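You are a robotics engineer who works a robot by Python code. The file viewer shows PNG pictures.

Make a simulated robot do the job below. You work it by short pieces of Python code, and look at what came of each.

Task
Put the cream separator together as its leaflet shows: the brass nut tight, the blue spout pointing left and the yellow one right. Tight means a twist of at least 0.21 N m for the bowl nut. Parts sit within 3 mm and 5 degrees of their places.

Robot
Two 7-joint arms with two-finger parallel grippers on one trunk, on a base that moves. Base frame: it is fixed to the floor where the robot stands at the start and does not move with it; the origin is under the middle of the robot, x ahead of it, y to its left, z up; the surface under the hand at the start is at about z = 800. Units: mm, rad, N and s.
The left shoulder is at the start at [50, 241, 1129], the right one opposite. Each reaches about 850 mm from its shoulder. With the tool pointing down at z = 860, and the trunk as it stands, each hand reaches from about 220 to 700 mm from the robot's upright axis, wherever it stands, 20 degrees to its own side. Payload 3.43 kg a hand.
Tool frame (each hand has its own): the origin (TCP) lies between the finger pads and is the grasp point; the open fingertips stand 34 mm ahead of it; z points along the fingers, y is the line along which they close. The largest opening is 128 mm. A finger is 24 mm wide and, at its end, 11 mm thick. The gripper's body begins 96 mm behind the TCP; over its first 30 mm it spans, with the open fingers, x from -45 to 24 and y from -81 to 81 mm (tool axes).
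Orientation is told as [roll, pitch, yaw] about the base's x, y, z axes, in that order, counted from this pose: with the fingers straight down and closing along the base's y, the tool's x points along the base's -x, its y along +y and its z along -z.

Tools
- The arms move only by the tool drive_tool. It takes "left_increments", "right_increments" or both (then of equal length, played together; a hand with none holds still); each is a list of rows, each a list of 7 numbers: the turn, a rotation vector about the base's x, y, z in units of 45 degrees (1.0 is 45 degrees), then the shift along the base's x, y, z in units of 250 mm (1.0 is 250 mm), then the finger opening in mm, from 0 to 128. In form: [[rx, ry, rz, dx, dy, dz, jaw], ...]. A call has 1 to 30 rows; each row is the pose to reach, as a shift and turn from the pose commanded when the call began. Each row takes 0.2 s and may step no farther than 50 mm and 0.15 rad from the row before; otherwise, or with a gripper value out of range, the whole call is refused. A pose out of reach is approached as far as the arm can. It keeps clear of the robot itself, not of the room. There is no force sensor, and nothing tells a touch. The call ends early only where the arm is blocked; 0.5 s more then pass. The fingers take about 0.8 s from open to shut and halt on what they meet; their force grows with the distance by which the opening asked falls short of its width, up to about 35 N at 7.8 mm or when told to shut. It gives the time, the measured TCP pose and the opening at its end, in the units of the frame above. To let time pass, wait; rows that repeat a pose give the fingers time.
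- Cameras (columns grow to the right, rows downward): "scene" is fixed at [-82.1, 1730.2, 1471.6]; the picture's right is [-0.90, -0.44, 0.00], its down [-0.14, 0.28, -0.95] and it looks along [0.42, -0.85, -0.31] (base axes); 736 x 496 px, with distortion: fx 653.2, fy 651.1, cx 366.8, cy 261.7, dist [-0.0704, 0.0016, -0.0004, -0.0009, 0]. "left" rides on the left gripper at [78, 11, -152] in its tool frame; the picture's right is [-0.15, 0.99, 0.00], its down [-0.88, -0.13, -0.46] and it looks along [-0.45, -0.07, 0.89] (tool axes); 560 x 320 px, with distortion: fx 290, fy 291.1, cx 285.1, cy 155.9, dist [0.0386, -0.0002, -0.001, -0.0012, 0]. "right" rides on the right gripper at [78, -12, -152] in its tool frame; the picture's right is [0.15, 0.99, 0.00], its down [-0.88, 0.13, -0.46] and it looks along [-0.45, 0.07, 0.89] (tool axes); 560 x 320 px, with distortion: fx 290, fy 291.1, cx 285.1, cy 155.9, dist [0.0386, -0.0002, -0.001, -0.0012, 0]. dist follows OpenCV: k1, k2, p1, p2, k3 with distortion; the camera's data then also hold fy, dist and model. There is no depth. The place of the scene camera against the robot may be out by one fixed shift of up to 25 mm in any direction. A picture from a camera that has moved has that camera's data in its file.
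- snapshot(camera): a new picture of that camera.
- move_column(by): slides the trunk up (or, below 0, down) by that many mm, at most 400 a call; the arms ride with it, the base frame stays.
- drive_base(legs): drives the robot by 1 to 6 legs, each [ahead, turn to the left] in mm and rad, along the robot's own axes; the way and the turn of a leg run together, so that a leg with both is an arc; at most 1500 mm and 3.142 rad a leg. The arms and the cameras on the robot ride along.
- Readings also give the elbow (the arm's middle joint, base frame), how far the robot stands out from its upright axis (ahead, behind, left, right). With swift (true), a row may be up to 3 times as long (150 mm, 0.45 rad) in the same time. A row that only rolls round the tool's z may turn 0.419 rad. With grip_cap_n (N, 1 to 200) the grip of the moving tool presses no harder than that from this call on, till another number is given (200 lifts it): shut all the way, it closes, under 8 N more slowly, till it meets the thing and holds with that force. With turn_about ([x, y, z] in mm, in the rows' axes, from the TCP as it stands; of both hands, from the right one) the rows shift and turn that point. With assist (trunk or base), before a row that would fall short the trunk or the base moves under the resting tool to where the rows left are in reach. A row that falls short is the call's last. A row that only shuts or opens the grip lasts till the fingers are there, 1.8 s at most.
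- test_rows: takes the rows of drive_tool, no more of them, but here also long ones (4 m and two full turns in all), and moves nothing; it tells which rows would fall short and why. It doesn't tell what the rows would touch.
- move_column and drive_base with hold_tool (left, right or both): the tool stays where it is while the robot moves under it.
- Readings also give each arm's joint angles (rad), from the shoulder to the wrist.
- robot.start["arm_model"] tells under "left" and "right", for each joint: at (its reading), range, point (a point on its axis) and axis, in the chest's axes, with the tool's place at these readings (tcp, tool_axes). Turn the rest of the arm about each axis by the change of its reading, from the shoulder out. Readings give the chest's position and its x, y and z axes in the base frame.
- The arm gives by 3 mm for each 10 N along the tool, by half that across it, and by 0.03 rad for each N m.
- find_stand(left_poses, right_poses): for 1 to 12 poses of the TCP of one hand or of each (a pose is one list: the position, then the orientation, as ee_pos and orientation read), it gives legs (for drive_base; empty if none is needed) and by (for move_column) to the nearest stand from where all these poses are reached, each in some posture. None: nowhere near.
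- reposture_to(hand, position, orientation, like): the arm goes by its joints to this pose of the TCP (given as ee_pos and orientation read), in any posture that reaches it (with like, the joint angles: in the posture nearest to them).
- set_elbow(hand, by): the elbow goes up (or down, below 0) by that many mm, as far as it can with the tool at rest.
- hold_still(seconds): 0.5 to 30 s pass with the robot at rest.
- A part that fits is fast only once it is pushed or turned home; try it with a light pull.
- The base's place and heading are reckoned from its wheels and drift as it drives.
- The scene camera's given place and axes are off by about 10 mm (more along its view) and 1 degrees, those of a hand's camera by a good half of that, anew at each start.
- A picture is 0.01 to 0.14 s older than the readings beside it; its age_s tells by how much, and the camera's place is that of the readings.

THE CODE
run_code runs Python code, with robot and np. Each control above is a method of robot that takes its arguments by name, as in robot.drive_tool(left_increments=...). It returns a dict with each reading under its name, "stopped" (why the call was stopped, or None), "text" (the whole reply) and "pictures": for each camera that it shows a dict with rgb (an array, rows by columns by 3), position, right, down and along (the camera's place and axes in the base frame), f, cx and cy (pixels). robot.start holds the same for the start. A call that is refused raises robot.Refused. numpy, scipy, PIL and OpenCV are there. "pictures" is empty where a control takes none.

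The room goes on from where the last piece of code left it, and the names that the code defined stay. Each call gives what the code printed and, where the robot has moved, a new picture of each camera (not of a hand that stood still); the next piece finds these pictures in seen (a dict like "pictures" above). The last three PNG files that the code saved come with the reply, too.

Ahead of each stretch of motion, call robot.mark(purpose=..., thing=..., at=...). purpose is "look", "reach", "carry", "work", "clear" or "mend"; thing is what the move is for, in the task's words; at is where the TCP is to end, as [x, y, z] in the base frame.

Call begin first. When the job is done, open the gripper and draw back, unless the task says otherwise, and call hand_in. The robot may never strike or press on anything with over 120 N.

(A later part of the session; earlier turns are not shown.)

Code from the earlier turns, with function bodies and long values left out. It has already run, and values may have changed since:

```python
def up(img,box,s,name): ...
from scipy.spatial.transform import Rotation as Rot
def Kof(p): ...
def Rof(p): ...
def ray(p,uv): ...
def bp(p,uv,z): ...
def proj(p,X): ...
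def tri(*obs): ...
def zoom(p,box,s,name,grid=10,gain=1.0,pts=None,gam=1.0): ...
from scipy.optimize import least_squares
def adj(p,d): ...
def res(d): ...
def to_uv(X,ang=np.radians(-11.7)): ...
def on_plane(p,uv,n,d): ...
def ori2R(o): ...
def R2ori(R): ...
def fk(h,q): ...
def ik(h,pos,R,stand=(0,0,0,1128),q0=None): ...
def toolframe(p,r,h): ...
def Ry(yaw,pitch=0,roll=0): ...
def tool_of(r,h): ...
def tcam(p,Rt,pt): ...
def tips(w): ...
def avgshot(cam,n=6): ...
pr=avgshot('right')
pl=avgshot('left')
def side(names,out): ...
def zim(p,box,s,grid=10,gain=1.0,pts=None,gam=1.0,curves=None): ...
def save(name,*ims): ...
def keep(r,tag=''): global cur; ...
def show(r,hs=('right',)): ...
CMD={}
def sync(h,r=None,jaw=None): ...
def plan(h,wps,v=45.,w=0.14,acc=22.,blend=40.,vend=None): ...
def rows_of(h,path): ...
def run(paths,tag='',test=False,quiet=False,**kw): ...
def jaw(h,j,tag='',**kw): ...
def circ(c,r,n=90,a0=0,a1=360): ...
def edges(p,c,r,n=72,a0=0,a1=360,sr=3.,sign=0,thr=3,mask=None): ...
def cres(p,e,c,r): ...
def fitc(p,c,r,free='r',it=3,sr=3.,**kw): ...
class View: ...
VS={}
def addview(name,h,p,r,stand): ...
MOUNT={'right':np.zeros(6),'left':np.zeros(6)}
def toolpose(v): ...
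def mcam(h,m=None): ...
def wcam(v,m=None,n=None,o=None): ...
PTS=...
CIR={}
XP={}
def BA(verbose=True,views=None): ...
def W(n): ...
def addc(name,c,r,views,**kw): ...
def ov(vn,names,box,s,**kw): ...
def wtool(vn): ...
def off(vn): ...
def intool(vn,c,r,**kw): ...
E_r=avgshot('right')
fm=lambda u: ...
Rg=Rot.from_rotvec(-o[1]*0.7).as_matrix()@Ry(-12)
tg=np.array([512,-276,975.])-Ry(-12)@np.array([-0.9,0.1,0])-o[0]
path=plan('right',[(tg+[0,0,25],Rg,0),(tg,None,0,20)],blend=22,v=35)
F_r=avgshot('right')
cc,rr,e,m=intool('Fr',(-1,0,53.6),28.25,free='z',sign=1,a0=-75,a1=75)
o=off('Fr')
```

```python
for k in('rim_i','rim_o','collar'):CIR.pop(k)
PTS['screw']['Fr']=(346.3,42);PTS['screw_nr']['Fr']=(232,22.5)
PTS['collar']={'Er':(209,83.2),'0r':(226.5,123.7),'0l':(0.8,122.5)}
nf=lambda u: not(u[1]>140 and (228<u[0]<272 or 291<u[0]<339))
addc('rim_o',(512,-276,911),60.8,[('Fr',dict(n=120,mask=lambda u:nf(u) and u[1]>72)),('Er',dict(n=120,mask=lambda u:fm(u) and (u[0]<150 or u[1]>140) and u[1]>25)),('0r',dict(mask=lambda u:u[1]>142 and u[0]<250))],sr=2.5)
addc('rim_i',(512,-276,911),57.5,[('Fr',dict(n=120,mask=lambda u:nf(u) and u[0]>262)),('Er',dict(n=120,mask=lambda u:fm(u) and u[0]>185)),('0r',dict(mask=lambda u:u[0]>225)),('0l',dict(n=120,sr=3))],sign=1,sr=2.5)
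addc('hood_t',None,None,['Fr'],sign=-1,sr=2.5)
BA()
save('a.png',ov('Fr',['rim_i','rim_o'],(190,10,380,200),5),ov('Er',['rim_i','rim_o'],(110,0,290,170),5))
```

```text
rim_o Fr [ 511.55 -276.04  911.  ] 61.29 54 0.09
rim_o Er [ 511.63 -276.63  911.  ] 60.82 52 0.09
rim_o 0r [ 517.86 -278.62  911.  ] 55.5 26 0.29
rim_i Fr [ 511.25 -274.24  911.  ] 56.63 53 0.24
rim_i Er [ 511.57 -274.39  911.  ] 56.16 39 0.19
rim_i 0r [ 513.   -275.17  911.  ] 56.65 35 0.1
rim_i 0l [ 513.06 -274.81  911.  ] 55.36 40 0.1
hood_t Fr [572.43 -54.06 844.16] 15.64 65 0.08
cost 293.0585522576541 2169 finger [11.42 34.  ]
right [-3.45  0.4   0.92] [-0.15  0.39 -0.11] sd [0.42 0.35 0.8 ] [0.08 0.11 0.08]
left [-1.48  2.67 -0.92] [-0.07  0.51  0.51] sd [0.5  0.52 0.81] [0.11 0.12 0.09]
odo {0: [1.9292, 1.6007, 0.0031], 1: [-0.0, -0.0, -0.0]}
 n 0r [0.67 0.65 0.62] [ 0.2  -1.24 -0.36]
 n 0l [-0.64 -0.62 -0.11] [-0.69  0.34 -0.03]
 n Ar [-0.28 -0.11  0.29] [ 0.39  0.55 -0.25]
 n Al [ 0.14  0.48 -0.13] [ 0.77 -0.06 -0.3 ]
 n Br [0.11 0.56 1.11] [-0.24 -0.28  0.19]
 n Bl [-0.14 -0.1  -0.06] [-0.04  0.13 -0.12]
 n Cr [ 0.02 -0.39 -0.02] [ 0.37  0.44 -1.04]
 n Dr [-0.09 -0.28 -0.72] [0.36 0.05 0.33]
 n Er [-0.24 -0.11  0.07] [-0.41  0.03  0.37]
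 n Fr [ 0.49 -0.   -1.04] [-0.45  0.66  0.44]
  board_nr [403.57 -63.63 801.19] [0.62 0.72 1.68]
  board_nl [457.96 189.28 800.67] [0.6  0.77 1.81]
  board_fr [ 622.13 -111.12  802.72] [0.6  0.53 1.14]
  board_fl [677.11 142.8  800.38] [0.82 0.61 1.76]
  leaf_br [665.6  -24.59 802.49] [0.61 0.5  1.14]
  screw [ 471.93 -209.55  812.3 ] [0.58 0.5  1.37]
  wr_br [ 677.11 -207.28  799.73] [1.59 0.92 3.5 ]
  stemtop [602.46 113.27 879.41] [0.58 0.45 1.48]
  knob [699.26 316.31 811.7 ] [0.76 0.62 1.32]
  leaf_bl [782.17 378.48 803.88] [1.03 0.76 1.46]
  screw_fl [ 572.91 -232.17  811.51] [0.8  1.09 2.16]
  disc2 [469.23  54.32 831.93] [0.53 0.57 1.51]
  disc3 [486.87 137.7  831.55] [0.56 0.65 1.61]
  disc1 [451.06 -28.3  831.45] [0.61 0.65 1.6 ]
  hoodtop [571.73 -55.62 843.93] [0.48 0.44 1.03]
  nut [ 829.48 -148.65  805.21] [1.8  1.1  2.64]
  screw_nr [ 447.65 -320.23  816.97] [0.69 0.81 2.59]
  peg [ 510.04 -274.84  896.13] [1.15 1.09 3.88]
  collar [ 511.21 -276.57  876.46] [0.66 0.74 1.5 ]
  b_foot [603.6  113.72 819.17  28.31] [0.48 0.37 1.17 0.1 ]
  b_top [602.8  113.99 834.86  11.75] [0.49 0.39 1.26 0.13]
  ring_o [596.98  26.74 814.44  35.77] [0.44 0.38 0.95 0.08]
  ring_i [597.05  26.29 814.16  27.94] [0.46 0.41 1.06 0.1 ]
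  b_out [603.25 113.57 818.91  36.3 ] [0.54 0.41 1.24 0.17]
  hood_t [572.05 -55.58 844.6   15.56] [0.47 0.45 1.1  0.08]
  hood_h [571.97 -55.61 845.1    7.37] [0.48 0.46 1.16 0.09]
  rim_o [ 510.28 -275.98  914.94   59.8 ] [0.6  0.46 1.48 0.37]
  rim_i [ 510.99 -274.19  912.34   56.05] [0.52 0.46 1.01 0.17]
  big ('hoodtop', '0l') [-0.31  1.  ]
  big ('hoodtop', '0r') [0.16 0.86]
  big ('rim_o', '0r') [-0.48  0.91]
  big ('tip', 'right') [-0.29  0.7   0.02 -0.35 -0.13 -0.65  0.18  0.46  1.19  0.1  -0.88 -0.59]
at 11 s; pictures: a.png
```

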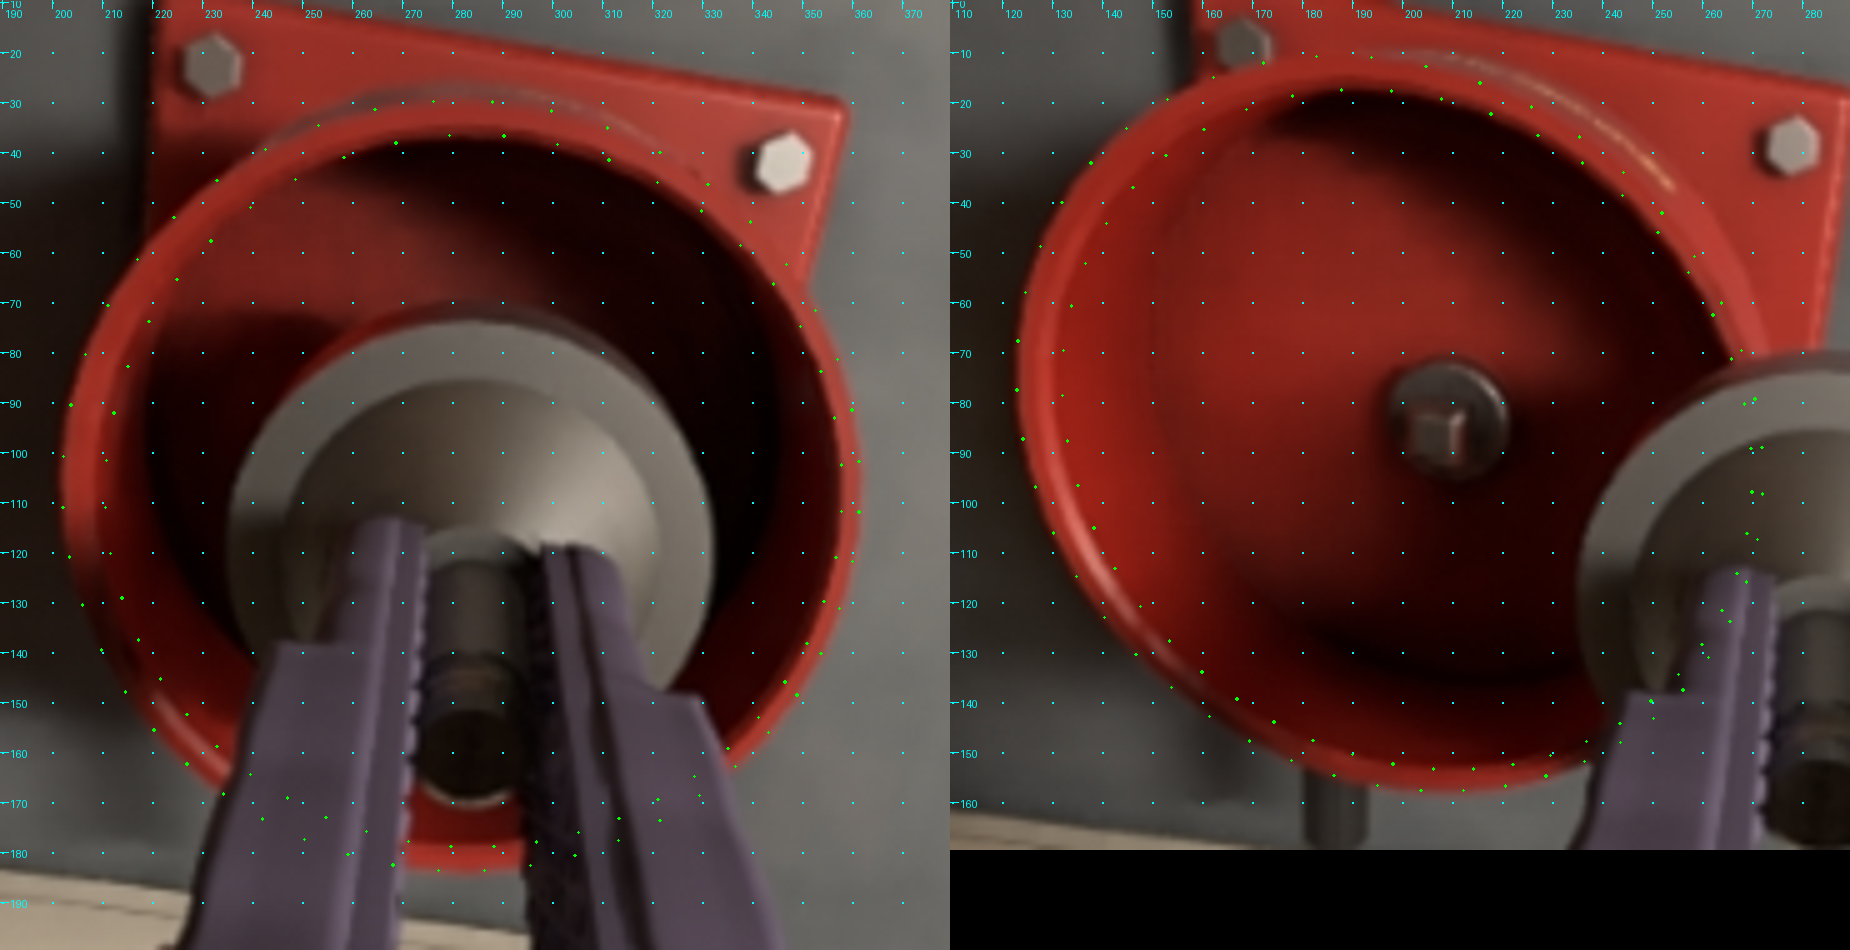

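```python
CIR['rim_o']['obs'].pop('0r');CIR['rim_i']['obs'].pop('Fr');CIR.pop('rim_i');PTS.pop('peg')
BA(False);print(CIR['rim_o']['c'],CIR['rim_o']['r'],XP['collar'],MOUNT['right'])
for z in(876,882,886,890,894): print(z,bp(W('Er'),(206,87.3),z),bp(W('0r'),(225.3,126.7),z))
X=bp(W('Er'),[(202,82.8),(210,83.8),(210.3,92.3),(210.3,84)],888);print(X,np.degrees(np.arctan2(*(X[1]-X[0])[1::-1])),np.degrees(np.arctan2(*(X[2]-X[3])[1::-1])))
d=XP['screw']-XP['screw_nr'];X=bp(W('Fr'),[PTS['screw_nr']['Fr'],PTS['screw']['Fr']],812);d=X[1]-X[0];print('plate heading',np.degrees(np.arctan2(d[1],d[0]))-90,np.linalg.norm(d), 'centre',X.mean(0)[:2]+np.array([d[1],-d[0]])/2)
for vn in('Dr','Er','Fr'):
    cc,rr,e,m=intool(vn,(-1,0,53.6),28.3,free='z',sign=1,a0=-75,a1=75);c2,rr,e,m=intool(vn,(-1,0,53.3),28.3,free='',sign=1,a0=-75,a1=75);Rt,pt=wtool(vn);print(vn,'in tool',cc,c2,'bottom',pt+Rt@(c2+[0,0,17]),'axis',Rt[:,2]*1000)
```

```text
[ 511.65 -276.27  910.73] 61.15182247264125 [ 511.68 -276.39  876.44] [-3.28  0.23  1.06 -0.    0.01 -0.  ]
876 [ 515.2  -280.19  876.  ] [ 518.12 -277.74  876.  ]
882 [ 513.82 -278.52  882.  ] [ 515.64 -276.82  882.  ]
886 [ 512.9  -277.41  886.  ] [ 513.99 -276.21  886.  ]
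890 [ 511.98 -276.3   890.  ] [ 512.33 -275.59  890.  ]
894 [ 511.06 -275.19  894.  ] [ 510.68 -274.98  894.  ]
[[ 508.25 -279.68  888.  ]
 [ 509.52 -272.69  888.  ]
 [ 517.16 -273.8   888.  ]
 [ 509.71 -272.45  888.  ]] 79.74303834176487 -10.246530016011366
plate heading -12.108182700739007 114.42312219791214 centre [ 516.13 -277.34]
Dr in tool [-1.2   0.11 54.04] [-1.06  0.06 53.3 ] bottom [603.82 113.9  801.77] axis [   3.92    0.71 -999.99]
Er in tool [-0.67  0.17 51.85] [-1.01  0.15 53.3 ] bottom [ 528.36 -207.32  932.3 ] axis [   3.77    2.37 -999.99]
Fr in tool [-0.83  0.16 52.49] [-1.02  0.14 53.3 ] bottom [ 513.58 -275.15  904.22] axis [   4.36    0.63 -999.99]
at 11 s; pictures: none, as the robot has not moved
```

```python
AX=np.array([511.7,-276.3])
p=CMD['right']['p']+np.array([-1.9,-1.15,0])
path=plan('right',[(p+[0,0,-8],None,0),(p+[0,0,-19.5],None,0,6)],blend=4,v=10)
r=run({'right':path},'on_peg')
def look(vn,h='right',stand=1,n=5):
    p=avgshot(h,n);addview(vn,h,p,cur,stand);return p
def rimtool(vn,r=61.1,z=910.8):
    cc,rr,e,m=fitc(W(vn),(AX[0],AX[1],z),r,free='z',n=120,sr=3,mask=lambda u:nf(u) and u[1]>75 and not(235<u[0]<332 and u[1]<175))
    Rt,pt=wtool(vn);return cc,Rt.T@(cc-pt),m,len(e)
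G_r=look('Gr')
c2,rr,e,m=intool('Gr',(-1,0,53.3),28.3,free='z',sign=1,a0=-75,a1=75);Rt,pt=wtool('Gr');print('in tool',c2,'bottom',pt+Rt@(c2+[0,0,17]),'axis',Rt[:,2]*1000)
print(rimtool('Fr'));print(rimtool('Gr'));print(off('Gr')[0])
```

```text
t 12.1 stopped None base [158.6, 20.7, 0.232] chest [162.8, 18.9, 1130.7]
right [510.6, -276.4, 956.2] [0.003, -0.002, -0.206] 14.3 q [2.232, 1.674, -1.939, 2.389, -1.4, 1.812, -1.955] elb [331.6, -506.7, 1116.2]
  meas-cmd right [ 0.47 -0.07  0.1 ] [0.0043, -0.0053, 0.0051]
in tool [-0.9   0.16 52.75] bottom [ 511.4  -275.82  886.77] axis [   3.12    3.02 -999.99]
(array([ 511.53, -276.27,  910.99]), array([ 0.73, -1.36, 63.53]), np.float64(0.08870914713991519), 53)
(array([ 513.44, -277.35,  906.37]), array([-3.26, -0.84, 50.15]), np.float64(0.19417497635345488), 59)
[0.14 0.32 0.41]
at 12 s; pictures: scene, right
```

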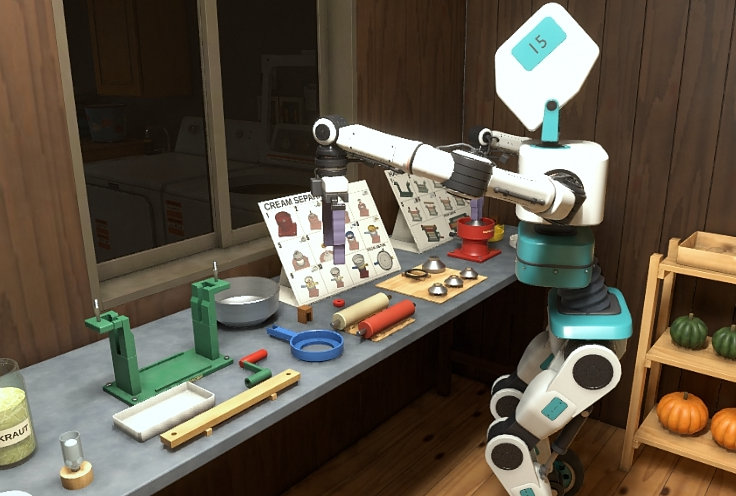

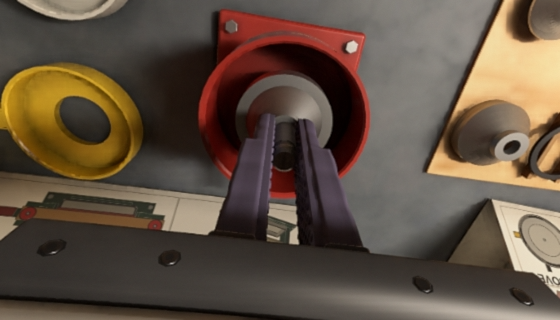

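```python
p=CMD['right']['p']
r=run({'right':plan('right',[(p+[0,0,-9],None,0)],v=5)},'on_peg2')
H_r=look('Hr')
def held(vn,c0,r,dz=0,**kw):
    k=dict(free='z',sign=1,a0=-75,a1=75);k.update(kw)
    c2,rr,e,m=intool(vn,c0,r,**k);Rt,pt=wtool(vn);print(vn,'in tool',c2,round(m,2),len(e),'world',pt+Rt@(c2+[0,0,dz]),'axis',Rt[:,2]*1000,'off',off(vn)[0]);return c2
held('Hr',(-1,0,53.3),28.3,17)
def rimtool(vn,r=61.1,z=910.8,free='z',fing=((215,272),(291,352))):
    mk=lambda u: u[1]>85 and not(u[1]>125 and any(a<u[0]<b for a,b in fing))
    cc,rr,e,m=fitc(W(vn),(AX[0],AX[1],z),r,free=free,n=120,sr=3,mask=mk)
    return cc,round(m,2),len(e)
for vn in('Fr','Gr','Hr'):print(rimtool(vn))
```

```text
t 13.0 stopped None base [158.6, 20.7, 0.232] chest [161.1, 21.0, 1127.8]
right [509.3, -276.1, 950.8] [-0.002, 0.0, -0.207] 14.3 q [2.258, 1.674, -1.983, 2.389, -1.412, 1.806, -1.957] elb [331.4, -508.8, 1111.5]
  meas-cmd right [-0.83  0.23  3.7 ] [-0.0002, -0.0023, 0.0041]
Hr in tool [-0.98  0.18 53.11] 0.08 48 world [ 509.64 -275.85  880.47] axis [   -0.57    -1.06 -1000.  ] off [-1.44  0.58  3.48]
(array([ 511.53, -276.27,  910.99]), np.float64(0.09), 36)
(array([ 513.63, -277.3 ,  906.47]), np.float64(0.18), 45)
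(array([ 512.09, -277.44,  907.15]), np.float64(0.2), 47)
at 13 s; pictures: scene, right
```

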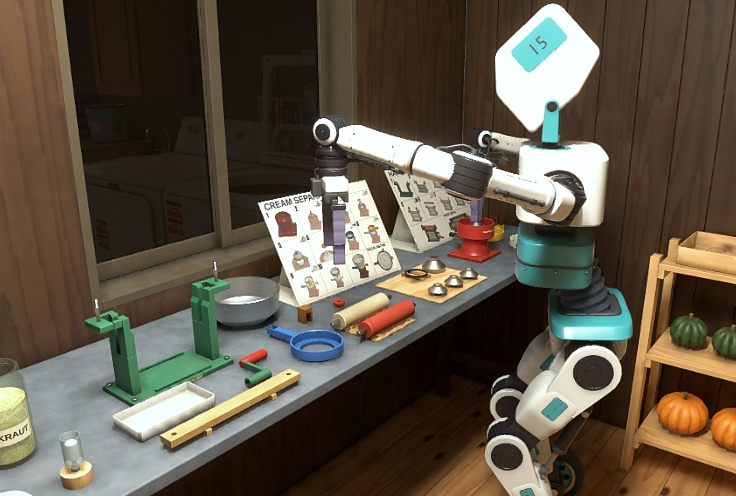

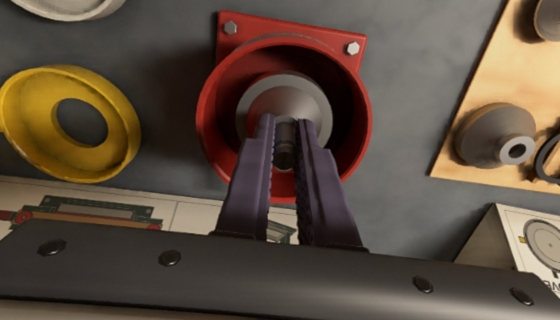

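```python
cam=W('Er');print(cam['position'])
az=np.degrees(np.arctan2(AX[1]-cam['position'][1],AX[0]-cam['position'][0]));print(az)
img=E_r['rgb'].astype(float);red=(img[...,0]-img[...,1])/(img.sum(2)+15)
pc=dict(cam);pc['rgb']=np.repeat((red*300)[...,None],3,2)
eF=edges(pc,(AX[0],AX[1],878),11.5,n=40,a0=az-80,a1=az+80,sr=2.5,sign=1);eN=edges(pc,(AX[0],AX[1],874),11.5,n=40,a0=az+100,a1=az+260,sr=2.5,sign=1)
s=least_squares(lambda x:np.r_[cres(cam,eF,np.r_[AX,x[0]],x[2]),cres(cam,eN,np.r_[AX,x[1]],x[2])],[878,872,11.5],loss='soft_l1',f_scale=.3);print('collar top,bottom,r',s.x,np.std(s.fun))
fl=np.vstack([proj(cam,circ((AX[0],AX[1],z),55,90)) for z in(872,)])
save('a.png',zim(E_r,(110,0,290,170),7,10,pts=np.vstack([eF,eN,fl]),gam=0.6))
save('b.png',zim(H_r,(180,0,390,215),6,10,gam=0.7,pts=np.vstack([proj(W('Hr'),circ((AX[0],AX[1],910.8),61.1,90)),proj(W('Hr'),[XP['screw'],XP['screw_nr']])])))
```

```text
[ 451.59 -203.37 1152.96]
-50.50354109927767
collar top,bottom,r [878.05 876.13  11.16] 0.33532001344532303
at 13 s; pictures: a.png, b.png
```

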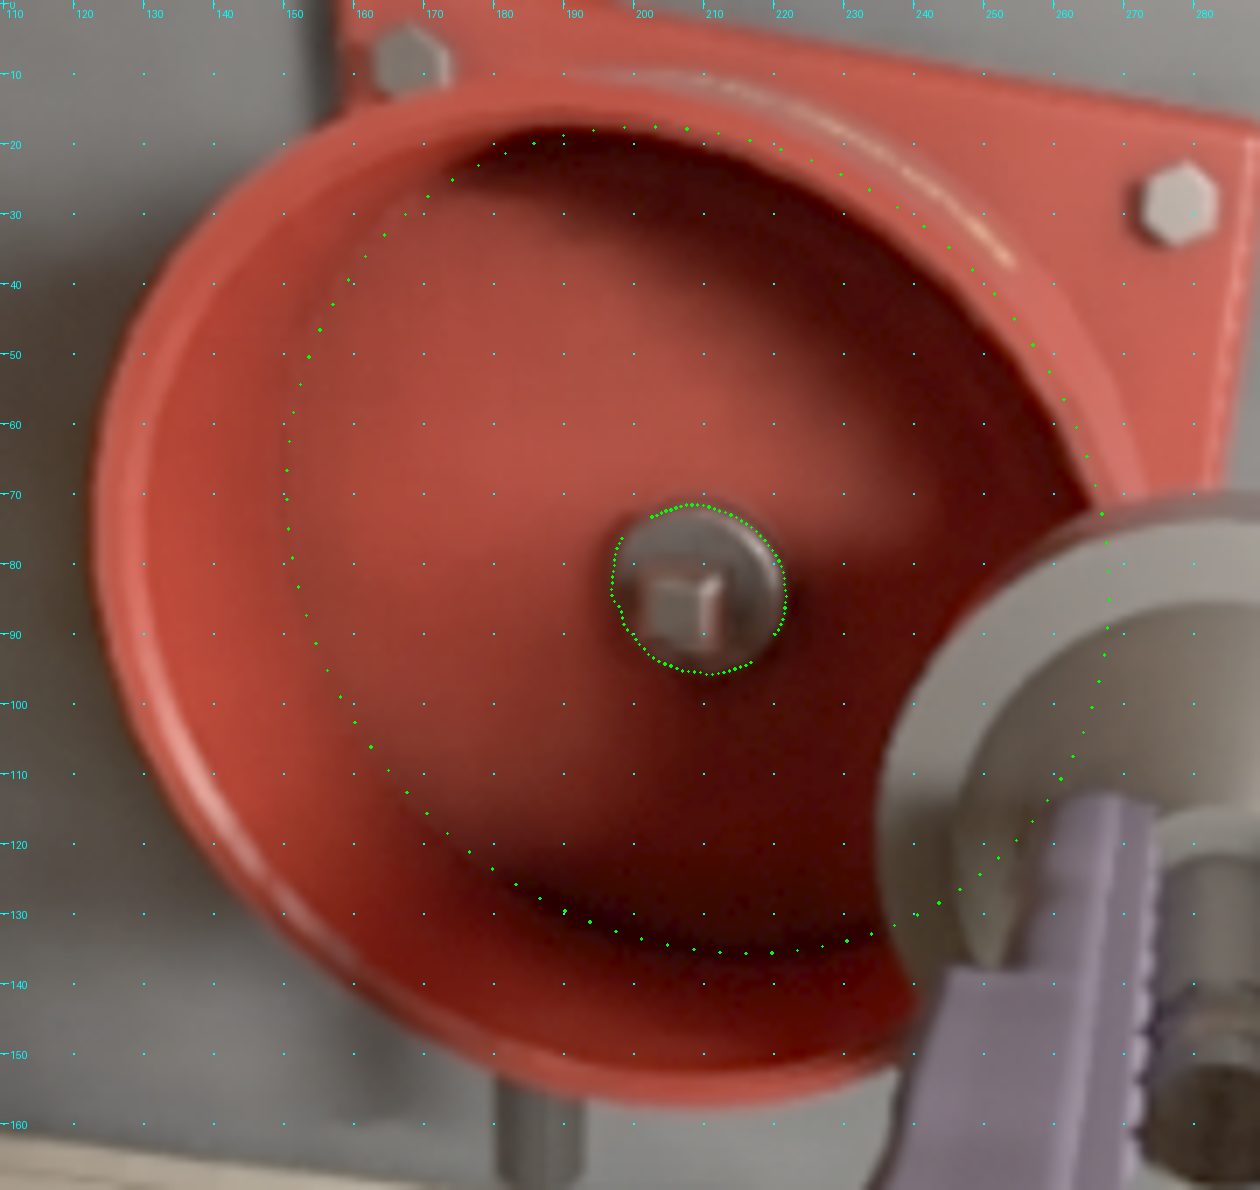

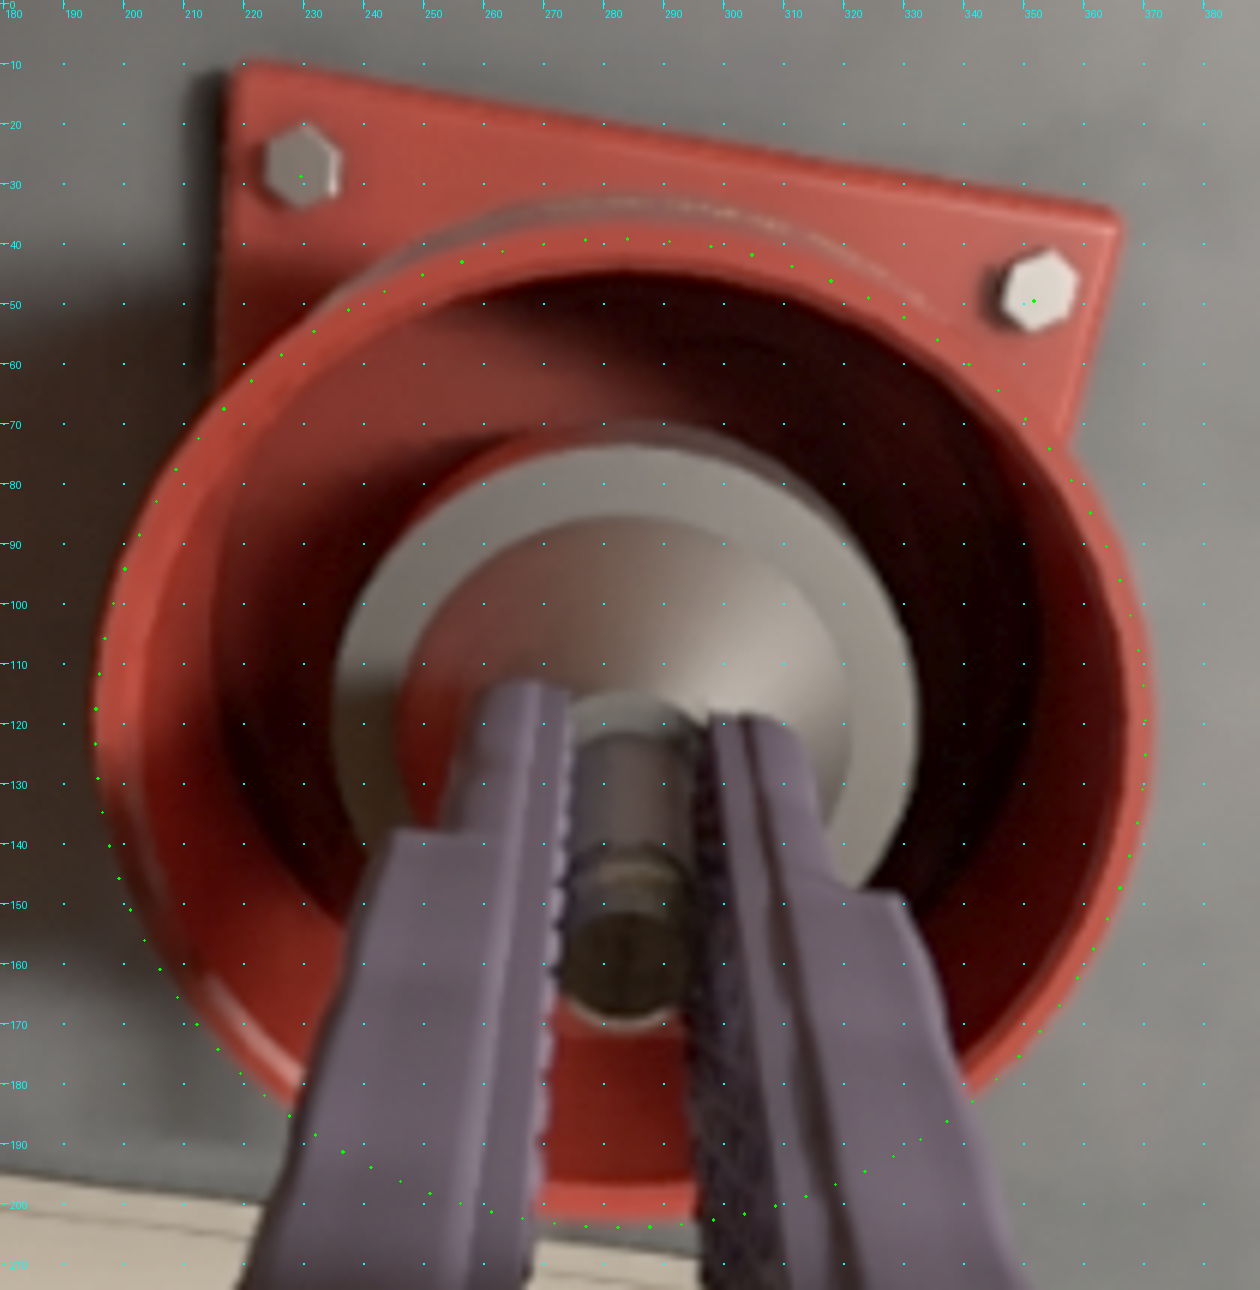

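```python
robot.mark(purpose='clear',thing='bowl base',at=[510,-276,1005])
c=CMD['right'];p=c['p']+[0,0,3]
r=run({'right':[(p,c['R'],0),(p,c['R'],32)]},'rel_base')
ring=np.array([597.0,26.6,844.5]);o=np.array([-0.5,-1.0,-0.8])
robot.mark(purpose='reach',thing='rubber ring',at=ring.tolist())
p=CMD['right']['p']
path=plan('right',[(p+[0,0,70],None,32),((560,-110,1000),Ry(5),80),(ring-o+[0,0,75],Ry(20),80),(ring-o,None,80,25)],blend=[22,70,45])
run({'right':path},test=True)
r=run({'right':path},'at_ring')
I_r=look('Ir')
cc,rr,e,m=intool('Ir',(0,0,30.5),35.7,free='z',sign=1,mask=lambda u:u[1]<105 or (u[1]>150 and 255<u[0]<315));Rt,pt=wtool('Ir');print('in tool',cc,m,len(e),'world',pt+Rt@cc,'tool',pt,off('Ir')[0])
save('a.png',zim(I_r,(150,30,420,220),5,10,pts=e))
```

```text
t 13.9 stopped None base [158.6, 20.7, 0.232] chest [161.6, 20.6, 1127.5]
right [508.5, -276.4, 948.8] [0.0, 0.0, -0.207] 32.4 q [2.257, 1.676, -1.981, 2.391, -1.414, 1.805, -1.955] elb [331.4, -508.8, 1111.5]
  meas-cmd right [-1.63 -0.07 -1.3 ] [0.0018, -0.0027, 0.004]
14 rows: every row is in reach
t 17.1 stopped None base [158.6, 20.7, 0.232] chest [162.4, 19.8, 1130.0]
right [598.1, 26.4, 844.5] [-0.001, 0.003, 0.345] 79.5 q [1.798, 0.44, -2.005, 1.81, -1.438, 1.203, -1.957] elb [566.1, -253.2, 1191.1]
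  meas-cmd right [ 0.6 -1.2 -0.8] [-0.002, 0.0025, -0.0041]
in tool [ 0.86  0.84 29.01] 0.10101692516353517 29 world [597.18  27.14 815.9 ] tool [598.33  26.74 844.91] [ 0.83 -0.86 -0.39]
at 17 s; pictures: scene, right, a.png
```

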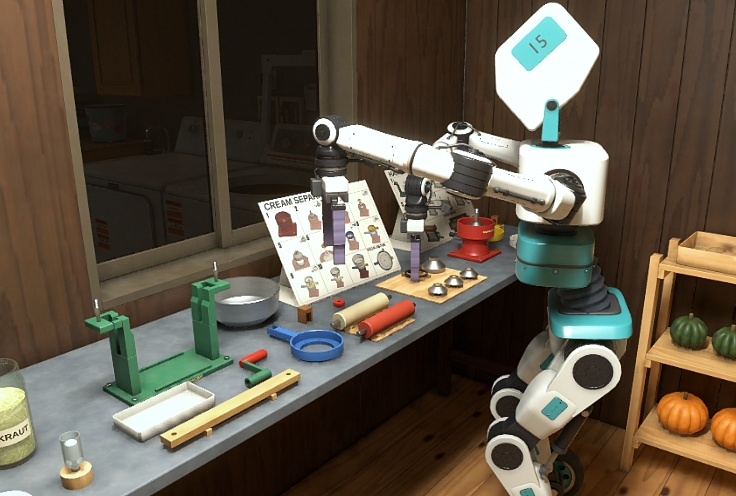

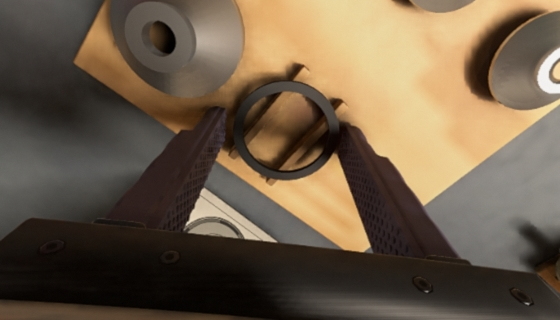

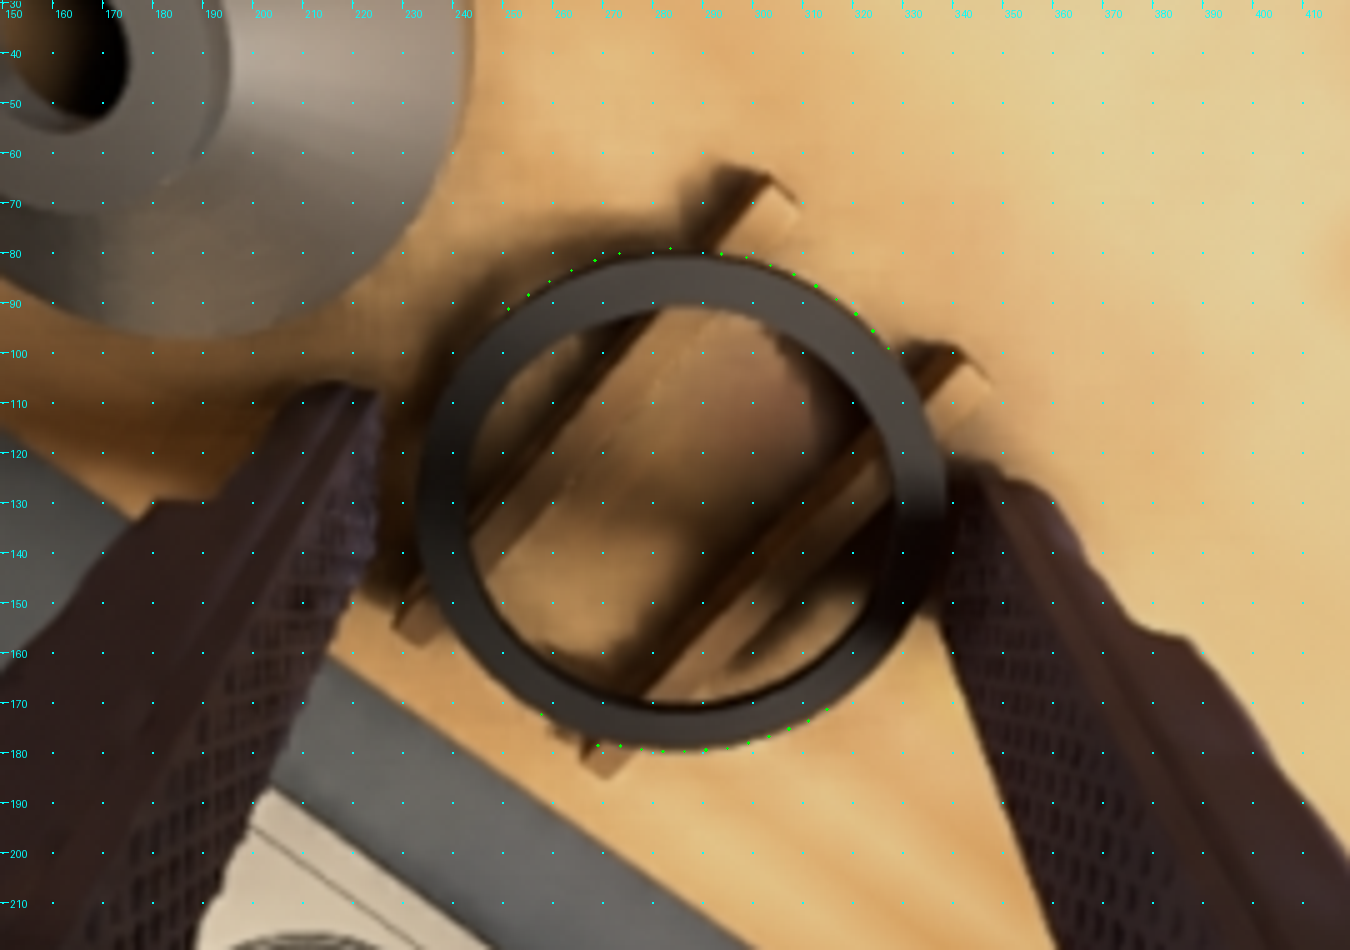

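```python
r=jaw('right',0,'grip_ring',grip_cap_n=15)
J_r=look('Jr')
def ringfit(vn,z=30.5):
    mk=lambda u: 250<u[0]<318
    v=VS[vn];cam=mcam('right');cam['rgb']=v.p['rgb'];return cam
cam=ringfit('Jr')
save('a.png',zim(J_r,(200,55,370,200),8,10,gam=0.7,pts=np.vstack([proj(cam,circ((0.8,0,29),r,48)) for r in(35,28.8)])))
```

```text
t 18.3 stopped None base [158.6, 20.7, 0.232] chest [162.4, 19.8, 1130.0]
right [598.1, 26.1, 844.5] [-0.001, 0.003, 0.345] 68.8 q [1.798, 0.44, -2.005, 1.812, -1.438, 1.203, -1.957] elb [566.1, -253.2, 1191.1]
  meas-cmd right [ 0.6 -1.5 -0.8] [-0.002, 0.0025, -0.0041]
at 18 s; pictures: scene, right, a.png
```

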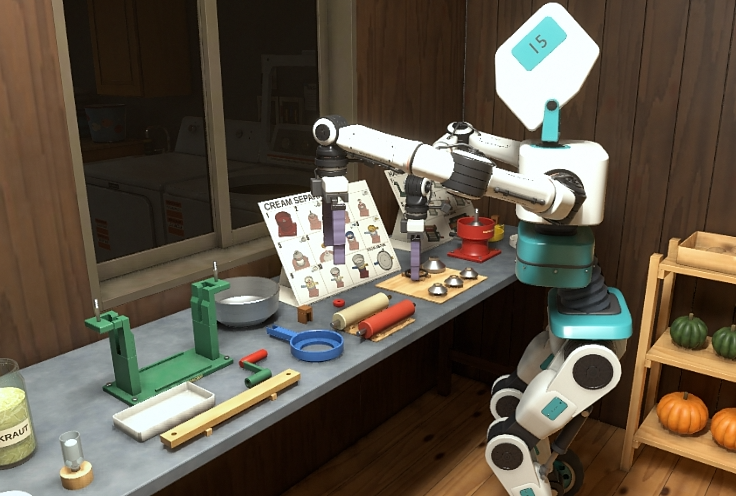

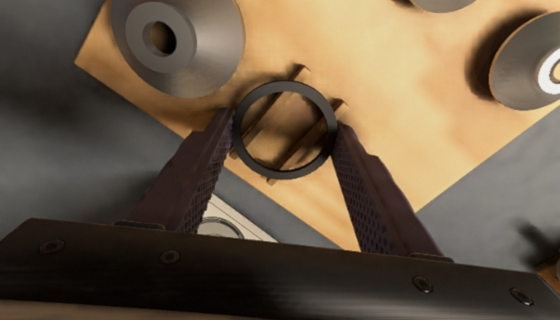

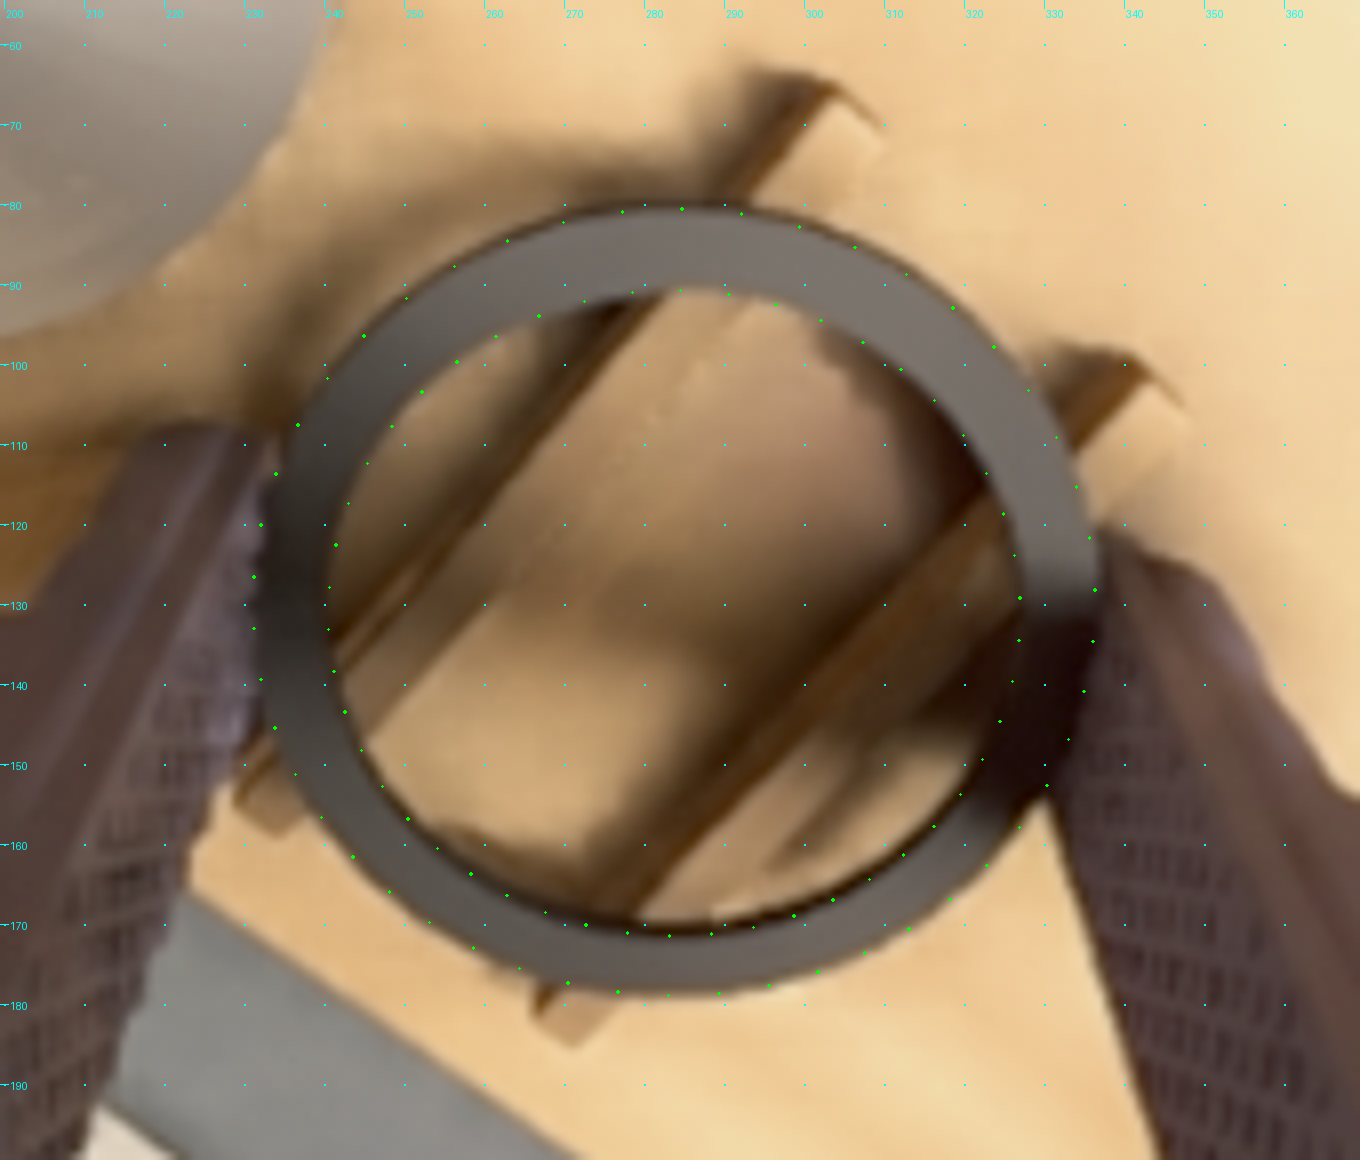

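```python
robot.mark(purpose='carry',thing='rubber ring',at=[512,-276,933])
p=CMD['right']['p'];Rp=Ry(5)
tg=np.r_[AX,952]-Rp@np.array([0.8,0,0])
path=plan('right',[(p+[0,0,90],None,0),((555,-130,1012),Ry(12),0),(tg+[0,0,66],Rp,0),(tg,None,0,25)],blend=[55,70,25])
run({'right':path},test=True)
r=run({'right':path},'ring_over')
K_r=look('Kr')
def wfit(vn,c,r,**kw):
    cc,rr,e,m=fitc(W(vn),c,r,**kw);Rt,pt=wtool(vn);print(vn,'world',cc,round(rr,2),'tool',Rt.T@(cc-pt),round(m,2),len(e));return cc,e
cam=ringfit('Kr');print(off('Kr'))
save('a.png',zim(K_r,(180,20,390,215),6,10,gam=0.7,pts=np.vstack([proj(cam,circ((0.8,0,29),r,48)) for r in(35,28.8)]+[proj(W('Kr'),circ((AX[0],AX[1],z),r,30)) for z,r in((897.5,36.2),(913.3,11.75),(957.8,5.5),(910.8,61.1))])))
```

```text
14 rows: every row is in reach
t 21.5 stopped None base [158.6, 20.7, 0.232] chest [163.0, 19.4, 1129.4]
right [512.5, -273.9, 951.9] [0.001, -0.003, 0.085] 68.8 q [2.168, 1.658, -1.901, 2.382, -1.412, 1.785, -2.248] elb [335.6, -507.5, 1120.2]
  meas-cmd right [ 0.    2.33 -0.1 ] [0.0013, -0.0029, -0.0023]
(array([ 1.15,  2.61, -0.99]), array([ 0., -0.,  0.]))
at 22 s; pictures: scene, right, a.png
```

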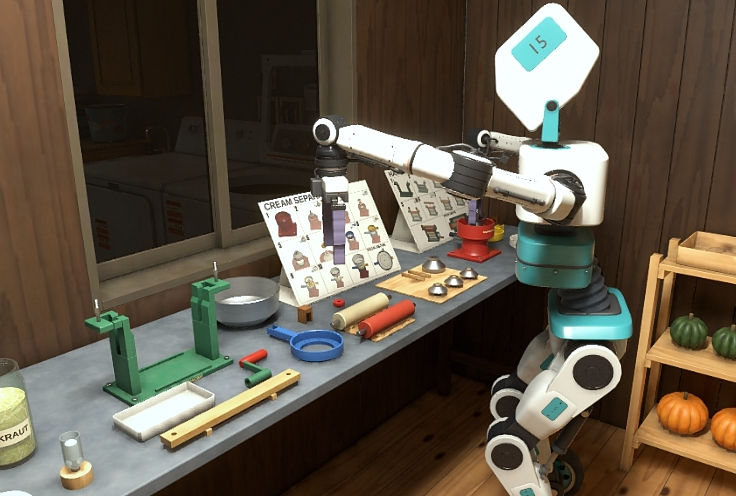

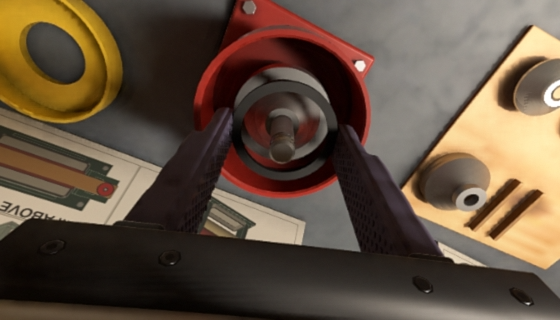

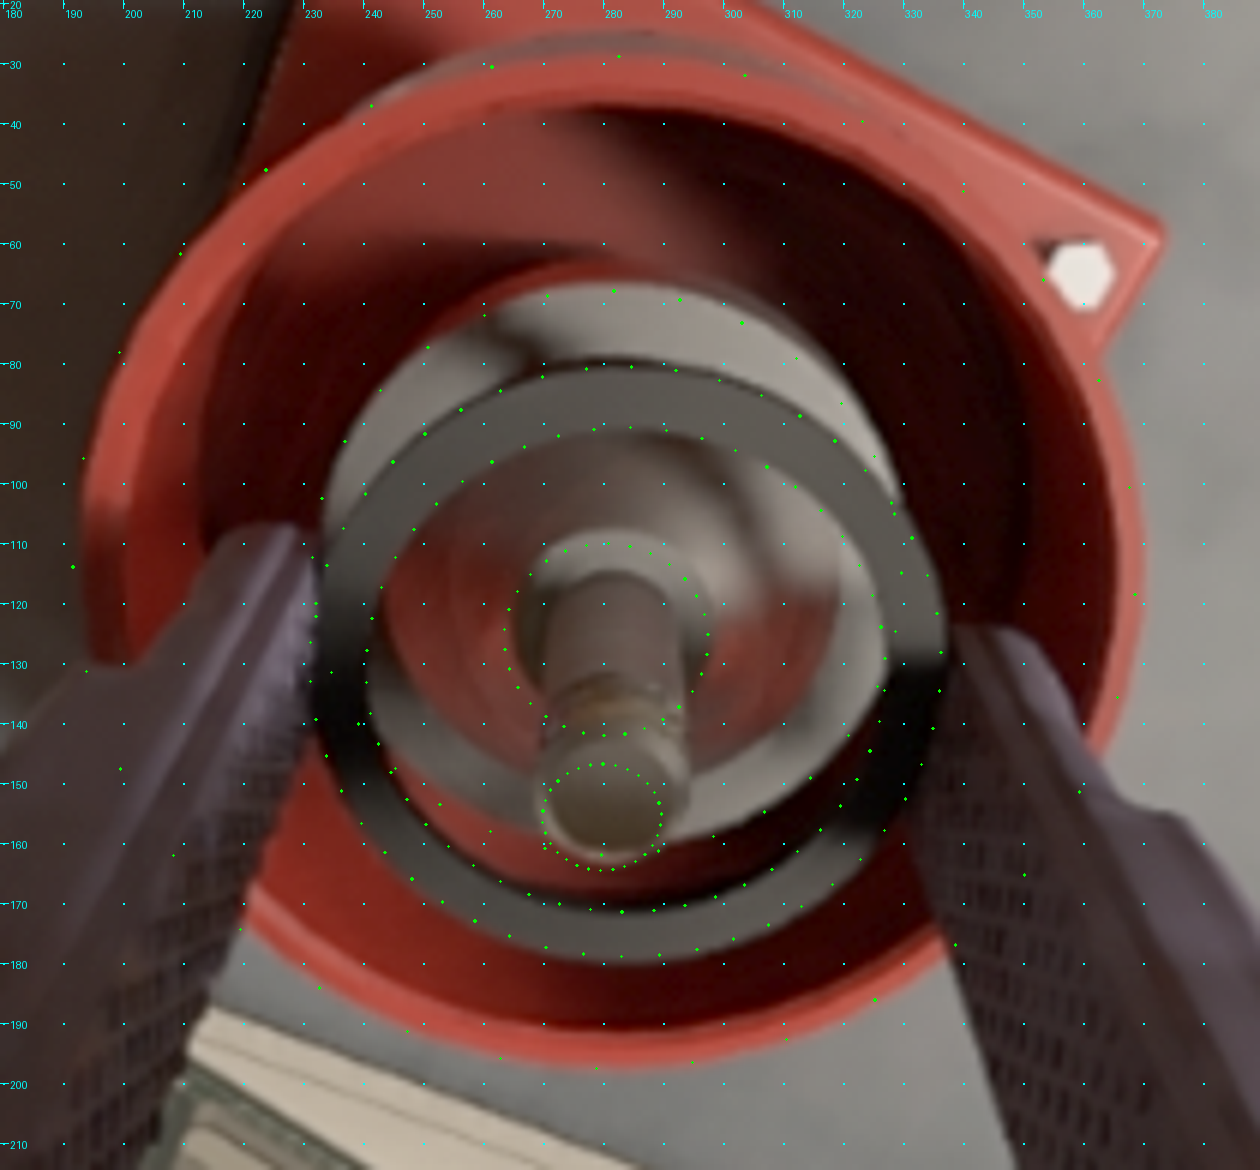

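```python
def mk_sil(u): return (u[0]>338 and 85<u[1]<140) or (u[1]>176 and 226<u[0]<334)
PTS['screw']['Kr']=(359.4,65.2);PTS['screw_nr']['Kr']=(249,7.2);PTS['screw']['Hr']=(352.7,47.8);PTS['screw_nr']['Hr']=(229.8,27)
CIR['rim_o']['obs'].pop('Er');CIR['rim_o']['obs'].pop('Fr')
addc('rim_o',None,None,[('Kr',dict(n=120,mask=lambda u:mk_sil(u) or (u[0]<225 and 50<u[1]<105))),('Hr',dict(n=120,mask=lambda u:(u[0]>345 and 85<u[1]<178) or (u[1]>190 and 271<u[0]<293) or (u[0]<215 and 65<u[1]<125))),
  ('Fr',dict(n=120,mask=lambda u:(u[0]>340 and 75<u[1]<155) or (u[1]>170 and 271<u[0]<293) or (u[0]<218 and 62<u[1]<115))),('Er',dict(n=120,mask=lambda u:(u[0]<152 and 22<u[1]<100) or (u[1]>150 and 195<u[0]<232)))],sr=2.5,it=2,free='')
addc('hood_t',None,None,['Kr','Hr','Gr'],sign=-1,sr=2.5)
addc('hood_h',None,None,['Kr','Hr','Gr','Fr'],sign=1,sr=2.5)
BA()
```

```text
rim_o Kr [ 511.32 -275.44  910.73] 61.15 56 0.1
rim_o Hr [ 510.37 -275.63  910.73] 61.15 43 0.34
rim_o Fr [ 511.64 -276.29  910.73] 61.15 41 0.09
rim_o Er [ 511.59 -276.16  910.73] 61.15 32 0.08
hood_t Kr [571.45 -54.92 844.81] 15.61 48 0.08
hood_t Hr [570.78 -54.23 844.81] 15.58 60 0.08
hood_t Gr [572.45 -54.48 844.81] 15.57 63 0.08
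hood_h Kr [571.12 -55.48 845.41] 7.49 72 0.01
hood_h Hr [570.47 -54.69 845.41] 7.58 72 0.07
hood_h Gr [572.18 -54.93 845.41] 7.59 72 0.0
hood_h Fr [571.88 -55.86 845.41] 7.54 72 0.01
cost 226.39785224338922 2535 finger [11.42 34.  ]
right [-3.26  0.42  1.  ] [-0.16  0.34 -0.09] sd [0.4  0.32 0.8 ] [0.07 0.1  0.07]
left [-1.64  2.69 -1.03] [-0.06  0.56  0.5 ] sd [0.52 0.52 0.81] [0.11 0.13 0.09]
odo {0: [1.9966, 1.3035, 0.0038], 1: [-0.0, -0.0, -0.0]}
 n 0r [0.45 0.5  0.58] [ 0.77 -0.87 -0.26]
 n 0l [-0.43 -0.48  0.01] [-0.67  0.45  0.  ]
 n Ar [-0.57 -0.01  0.18] [ 0.34  0.75 -0.04]
 n Al [ 0.22  0.45 -0.12] [ 0.79 -0.15 -0.32]
 n Br [0.01 0.53 1.15] [-0.35 -0.18  0.38]
 n Bl [-0.13 -0.1  -0.06] [-0.04  0.11 -0.13]
 n Cr [-0.02 -0.45  0.09] [ 0.33  0.45 -1.  ]
 n Dr [-0.12 -0.34 -0.61] [0.32 0.06 0.36]
 n Er [-0.12  0.36 -0.04] [-0.73  0.27  1.16]
 n Fr [-0.02  0.2  -0.51] [-0.33  0.16  0.17]
 n Gr [-0.29 -0.14 -0.28] [-0.26  0.15  0.15]
 n Hr [ 1.32 -0.12 -0.51] [-0.4  -0.2  -0.44]
 n Ir [0. 0. 0.] [ 0.  0. -0.]
 n Jr [-0. -0.  0.] [-0.  0.  0.]
 n Kr [ 0.07 -0.36  0.37] [ 0.45 -0.04 -0.72]
  board_nr [403.64 -63.95 801.3 ] [0.59 0.71 1.71]
  board_nl [457.89 189.12 800.85] [0.6  0.77 1.79]
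  board_fr [ 621.98 -110.94  803.2 ] [0.54 0.5  1.1 ]
  board_fl [676.93 142.8  800.63] [0.81 0.61 1.75]
  leaf_br [665.41 -24.5  802.92] [0.57 0.49 1.11]
  screw [ 471.82 -209.26  813.05] [0.45 0.39 1.25]
  wr_br [ 676.99 -207.19  800.07] [1.56 0.87 3.53]
  stemtop [602.34 113.24 879.61] [0.57 0.45 1.45]
  knob [699.15 316.22 811.79] [0.77 0.61 1.32]
  leaf_bl [782.08 378.38 803.97] [1.04 0.75 1.45]
  screw_fl [ 572.83 -231.8   812.21] [0.73 1.07 2.18]
  disc2 [469.21  54.17 832.18] [0.51 0.56 1.51]
  disc3 [486.82 137.56 831.75] [0.56 0.65 1.6 ]
  disc1 [451.13 -28.57 831.48] [0.59 0.65 1.61]
  hoodtop [571.61 -55.53 844.28] [0.44 0.43 1.  ]
  nut [ 829.53 -148.51  805.11] [1.78 1.09 2.67]
  screw_nr [ 447.82 -320.37  815.57] [0.51 0.57 2.21]
  collar [ 511.3  -276.18  876.99] [0.59 0.64 1.51]
  b_foot [603.47 113.67 819.53  28.28] [0.47 0.37 1.15 0.1 ]
  b_top [602.65 113.94 835.22  11.73] [0.48 0.39 1.23 0.13]
  ring_o [596.85  26.79 814.8   35.74] [0.41 0.37 0.91 0.07]
  ring_i [596.92  26.33 814.54  27.92] [0.43 0.4  1.03 0.1 ]
  b_out [603.11 113.51 819.32  36.26] [0.52 0.41 1.21 0.17]
  hood_t [571.78 -55.54 845.36  15.53] [0.41 0.43 0.98 0.06]
  hood_h [571.87 -55.41 845.27   7.5 ] [0.41 0.43 0.98 0.05]
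  rim_o [ 511.07 -275.86  911.96   60.88] [0.5  0.33 1.25 0.3 ]
  big ('hoodtop', '0l') [-0.3   0.92]
  big ('hoodtop', '0r') [0.36 0.86]
  big ('tip', 'right') [-0.31  0.76  0.02 -0.29 -0.12 -0.65  0.19  0.46  1.18  0.14 -0.88 -0.56]
at 22 s; pictures: none, as the robot has not moved
```

```python
cs,e1=wfit('Kr',(511,-276,895),36.3,free='z',n=120,sign=-1,mask=lambda u:(u[1]<97 and (u[0]<255 or u[0]>270)) or (154<u[1]<162 and (255<u[0]<268 or 295<u[0]<305)))
cs2,e2=wfit('Kr',(511,-276,911),11.75,free='z',sign=-1,n=90,mask=lambda u:u[1]<122)
cs3,e3=wfit('Kr',(511,-276,895),28.3,free='z',sign=1,n=120,mask=lambda u:u[1]>118 and (u[0]<268 or u[0]>296))
save('a.png',zim(K_r,(220,55,350,185),9,10,gam=0.7,pts=np.vstack([e1,e2,e3])))
sc=avgshot('scene',6);save('b.png',zim(sc,(440,185,510,265),12,10))
```

```text
Kr world [ 511.04 -275.99  896.51] 36.3 tool [ 3.07 -1.82 54.86] 0.09 42
Kr world [ 511.63 -275.83  908.29] 11.75 tool [ 2.42 -1.7  43.07] 0.12 25
Kr world [ 510.26 -276.3   897.84] 28.3 tool [ 3.86 -2.06 53.52] 0.1 28
at 22 s; pictures: a.png, b.png
```

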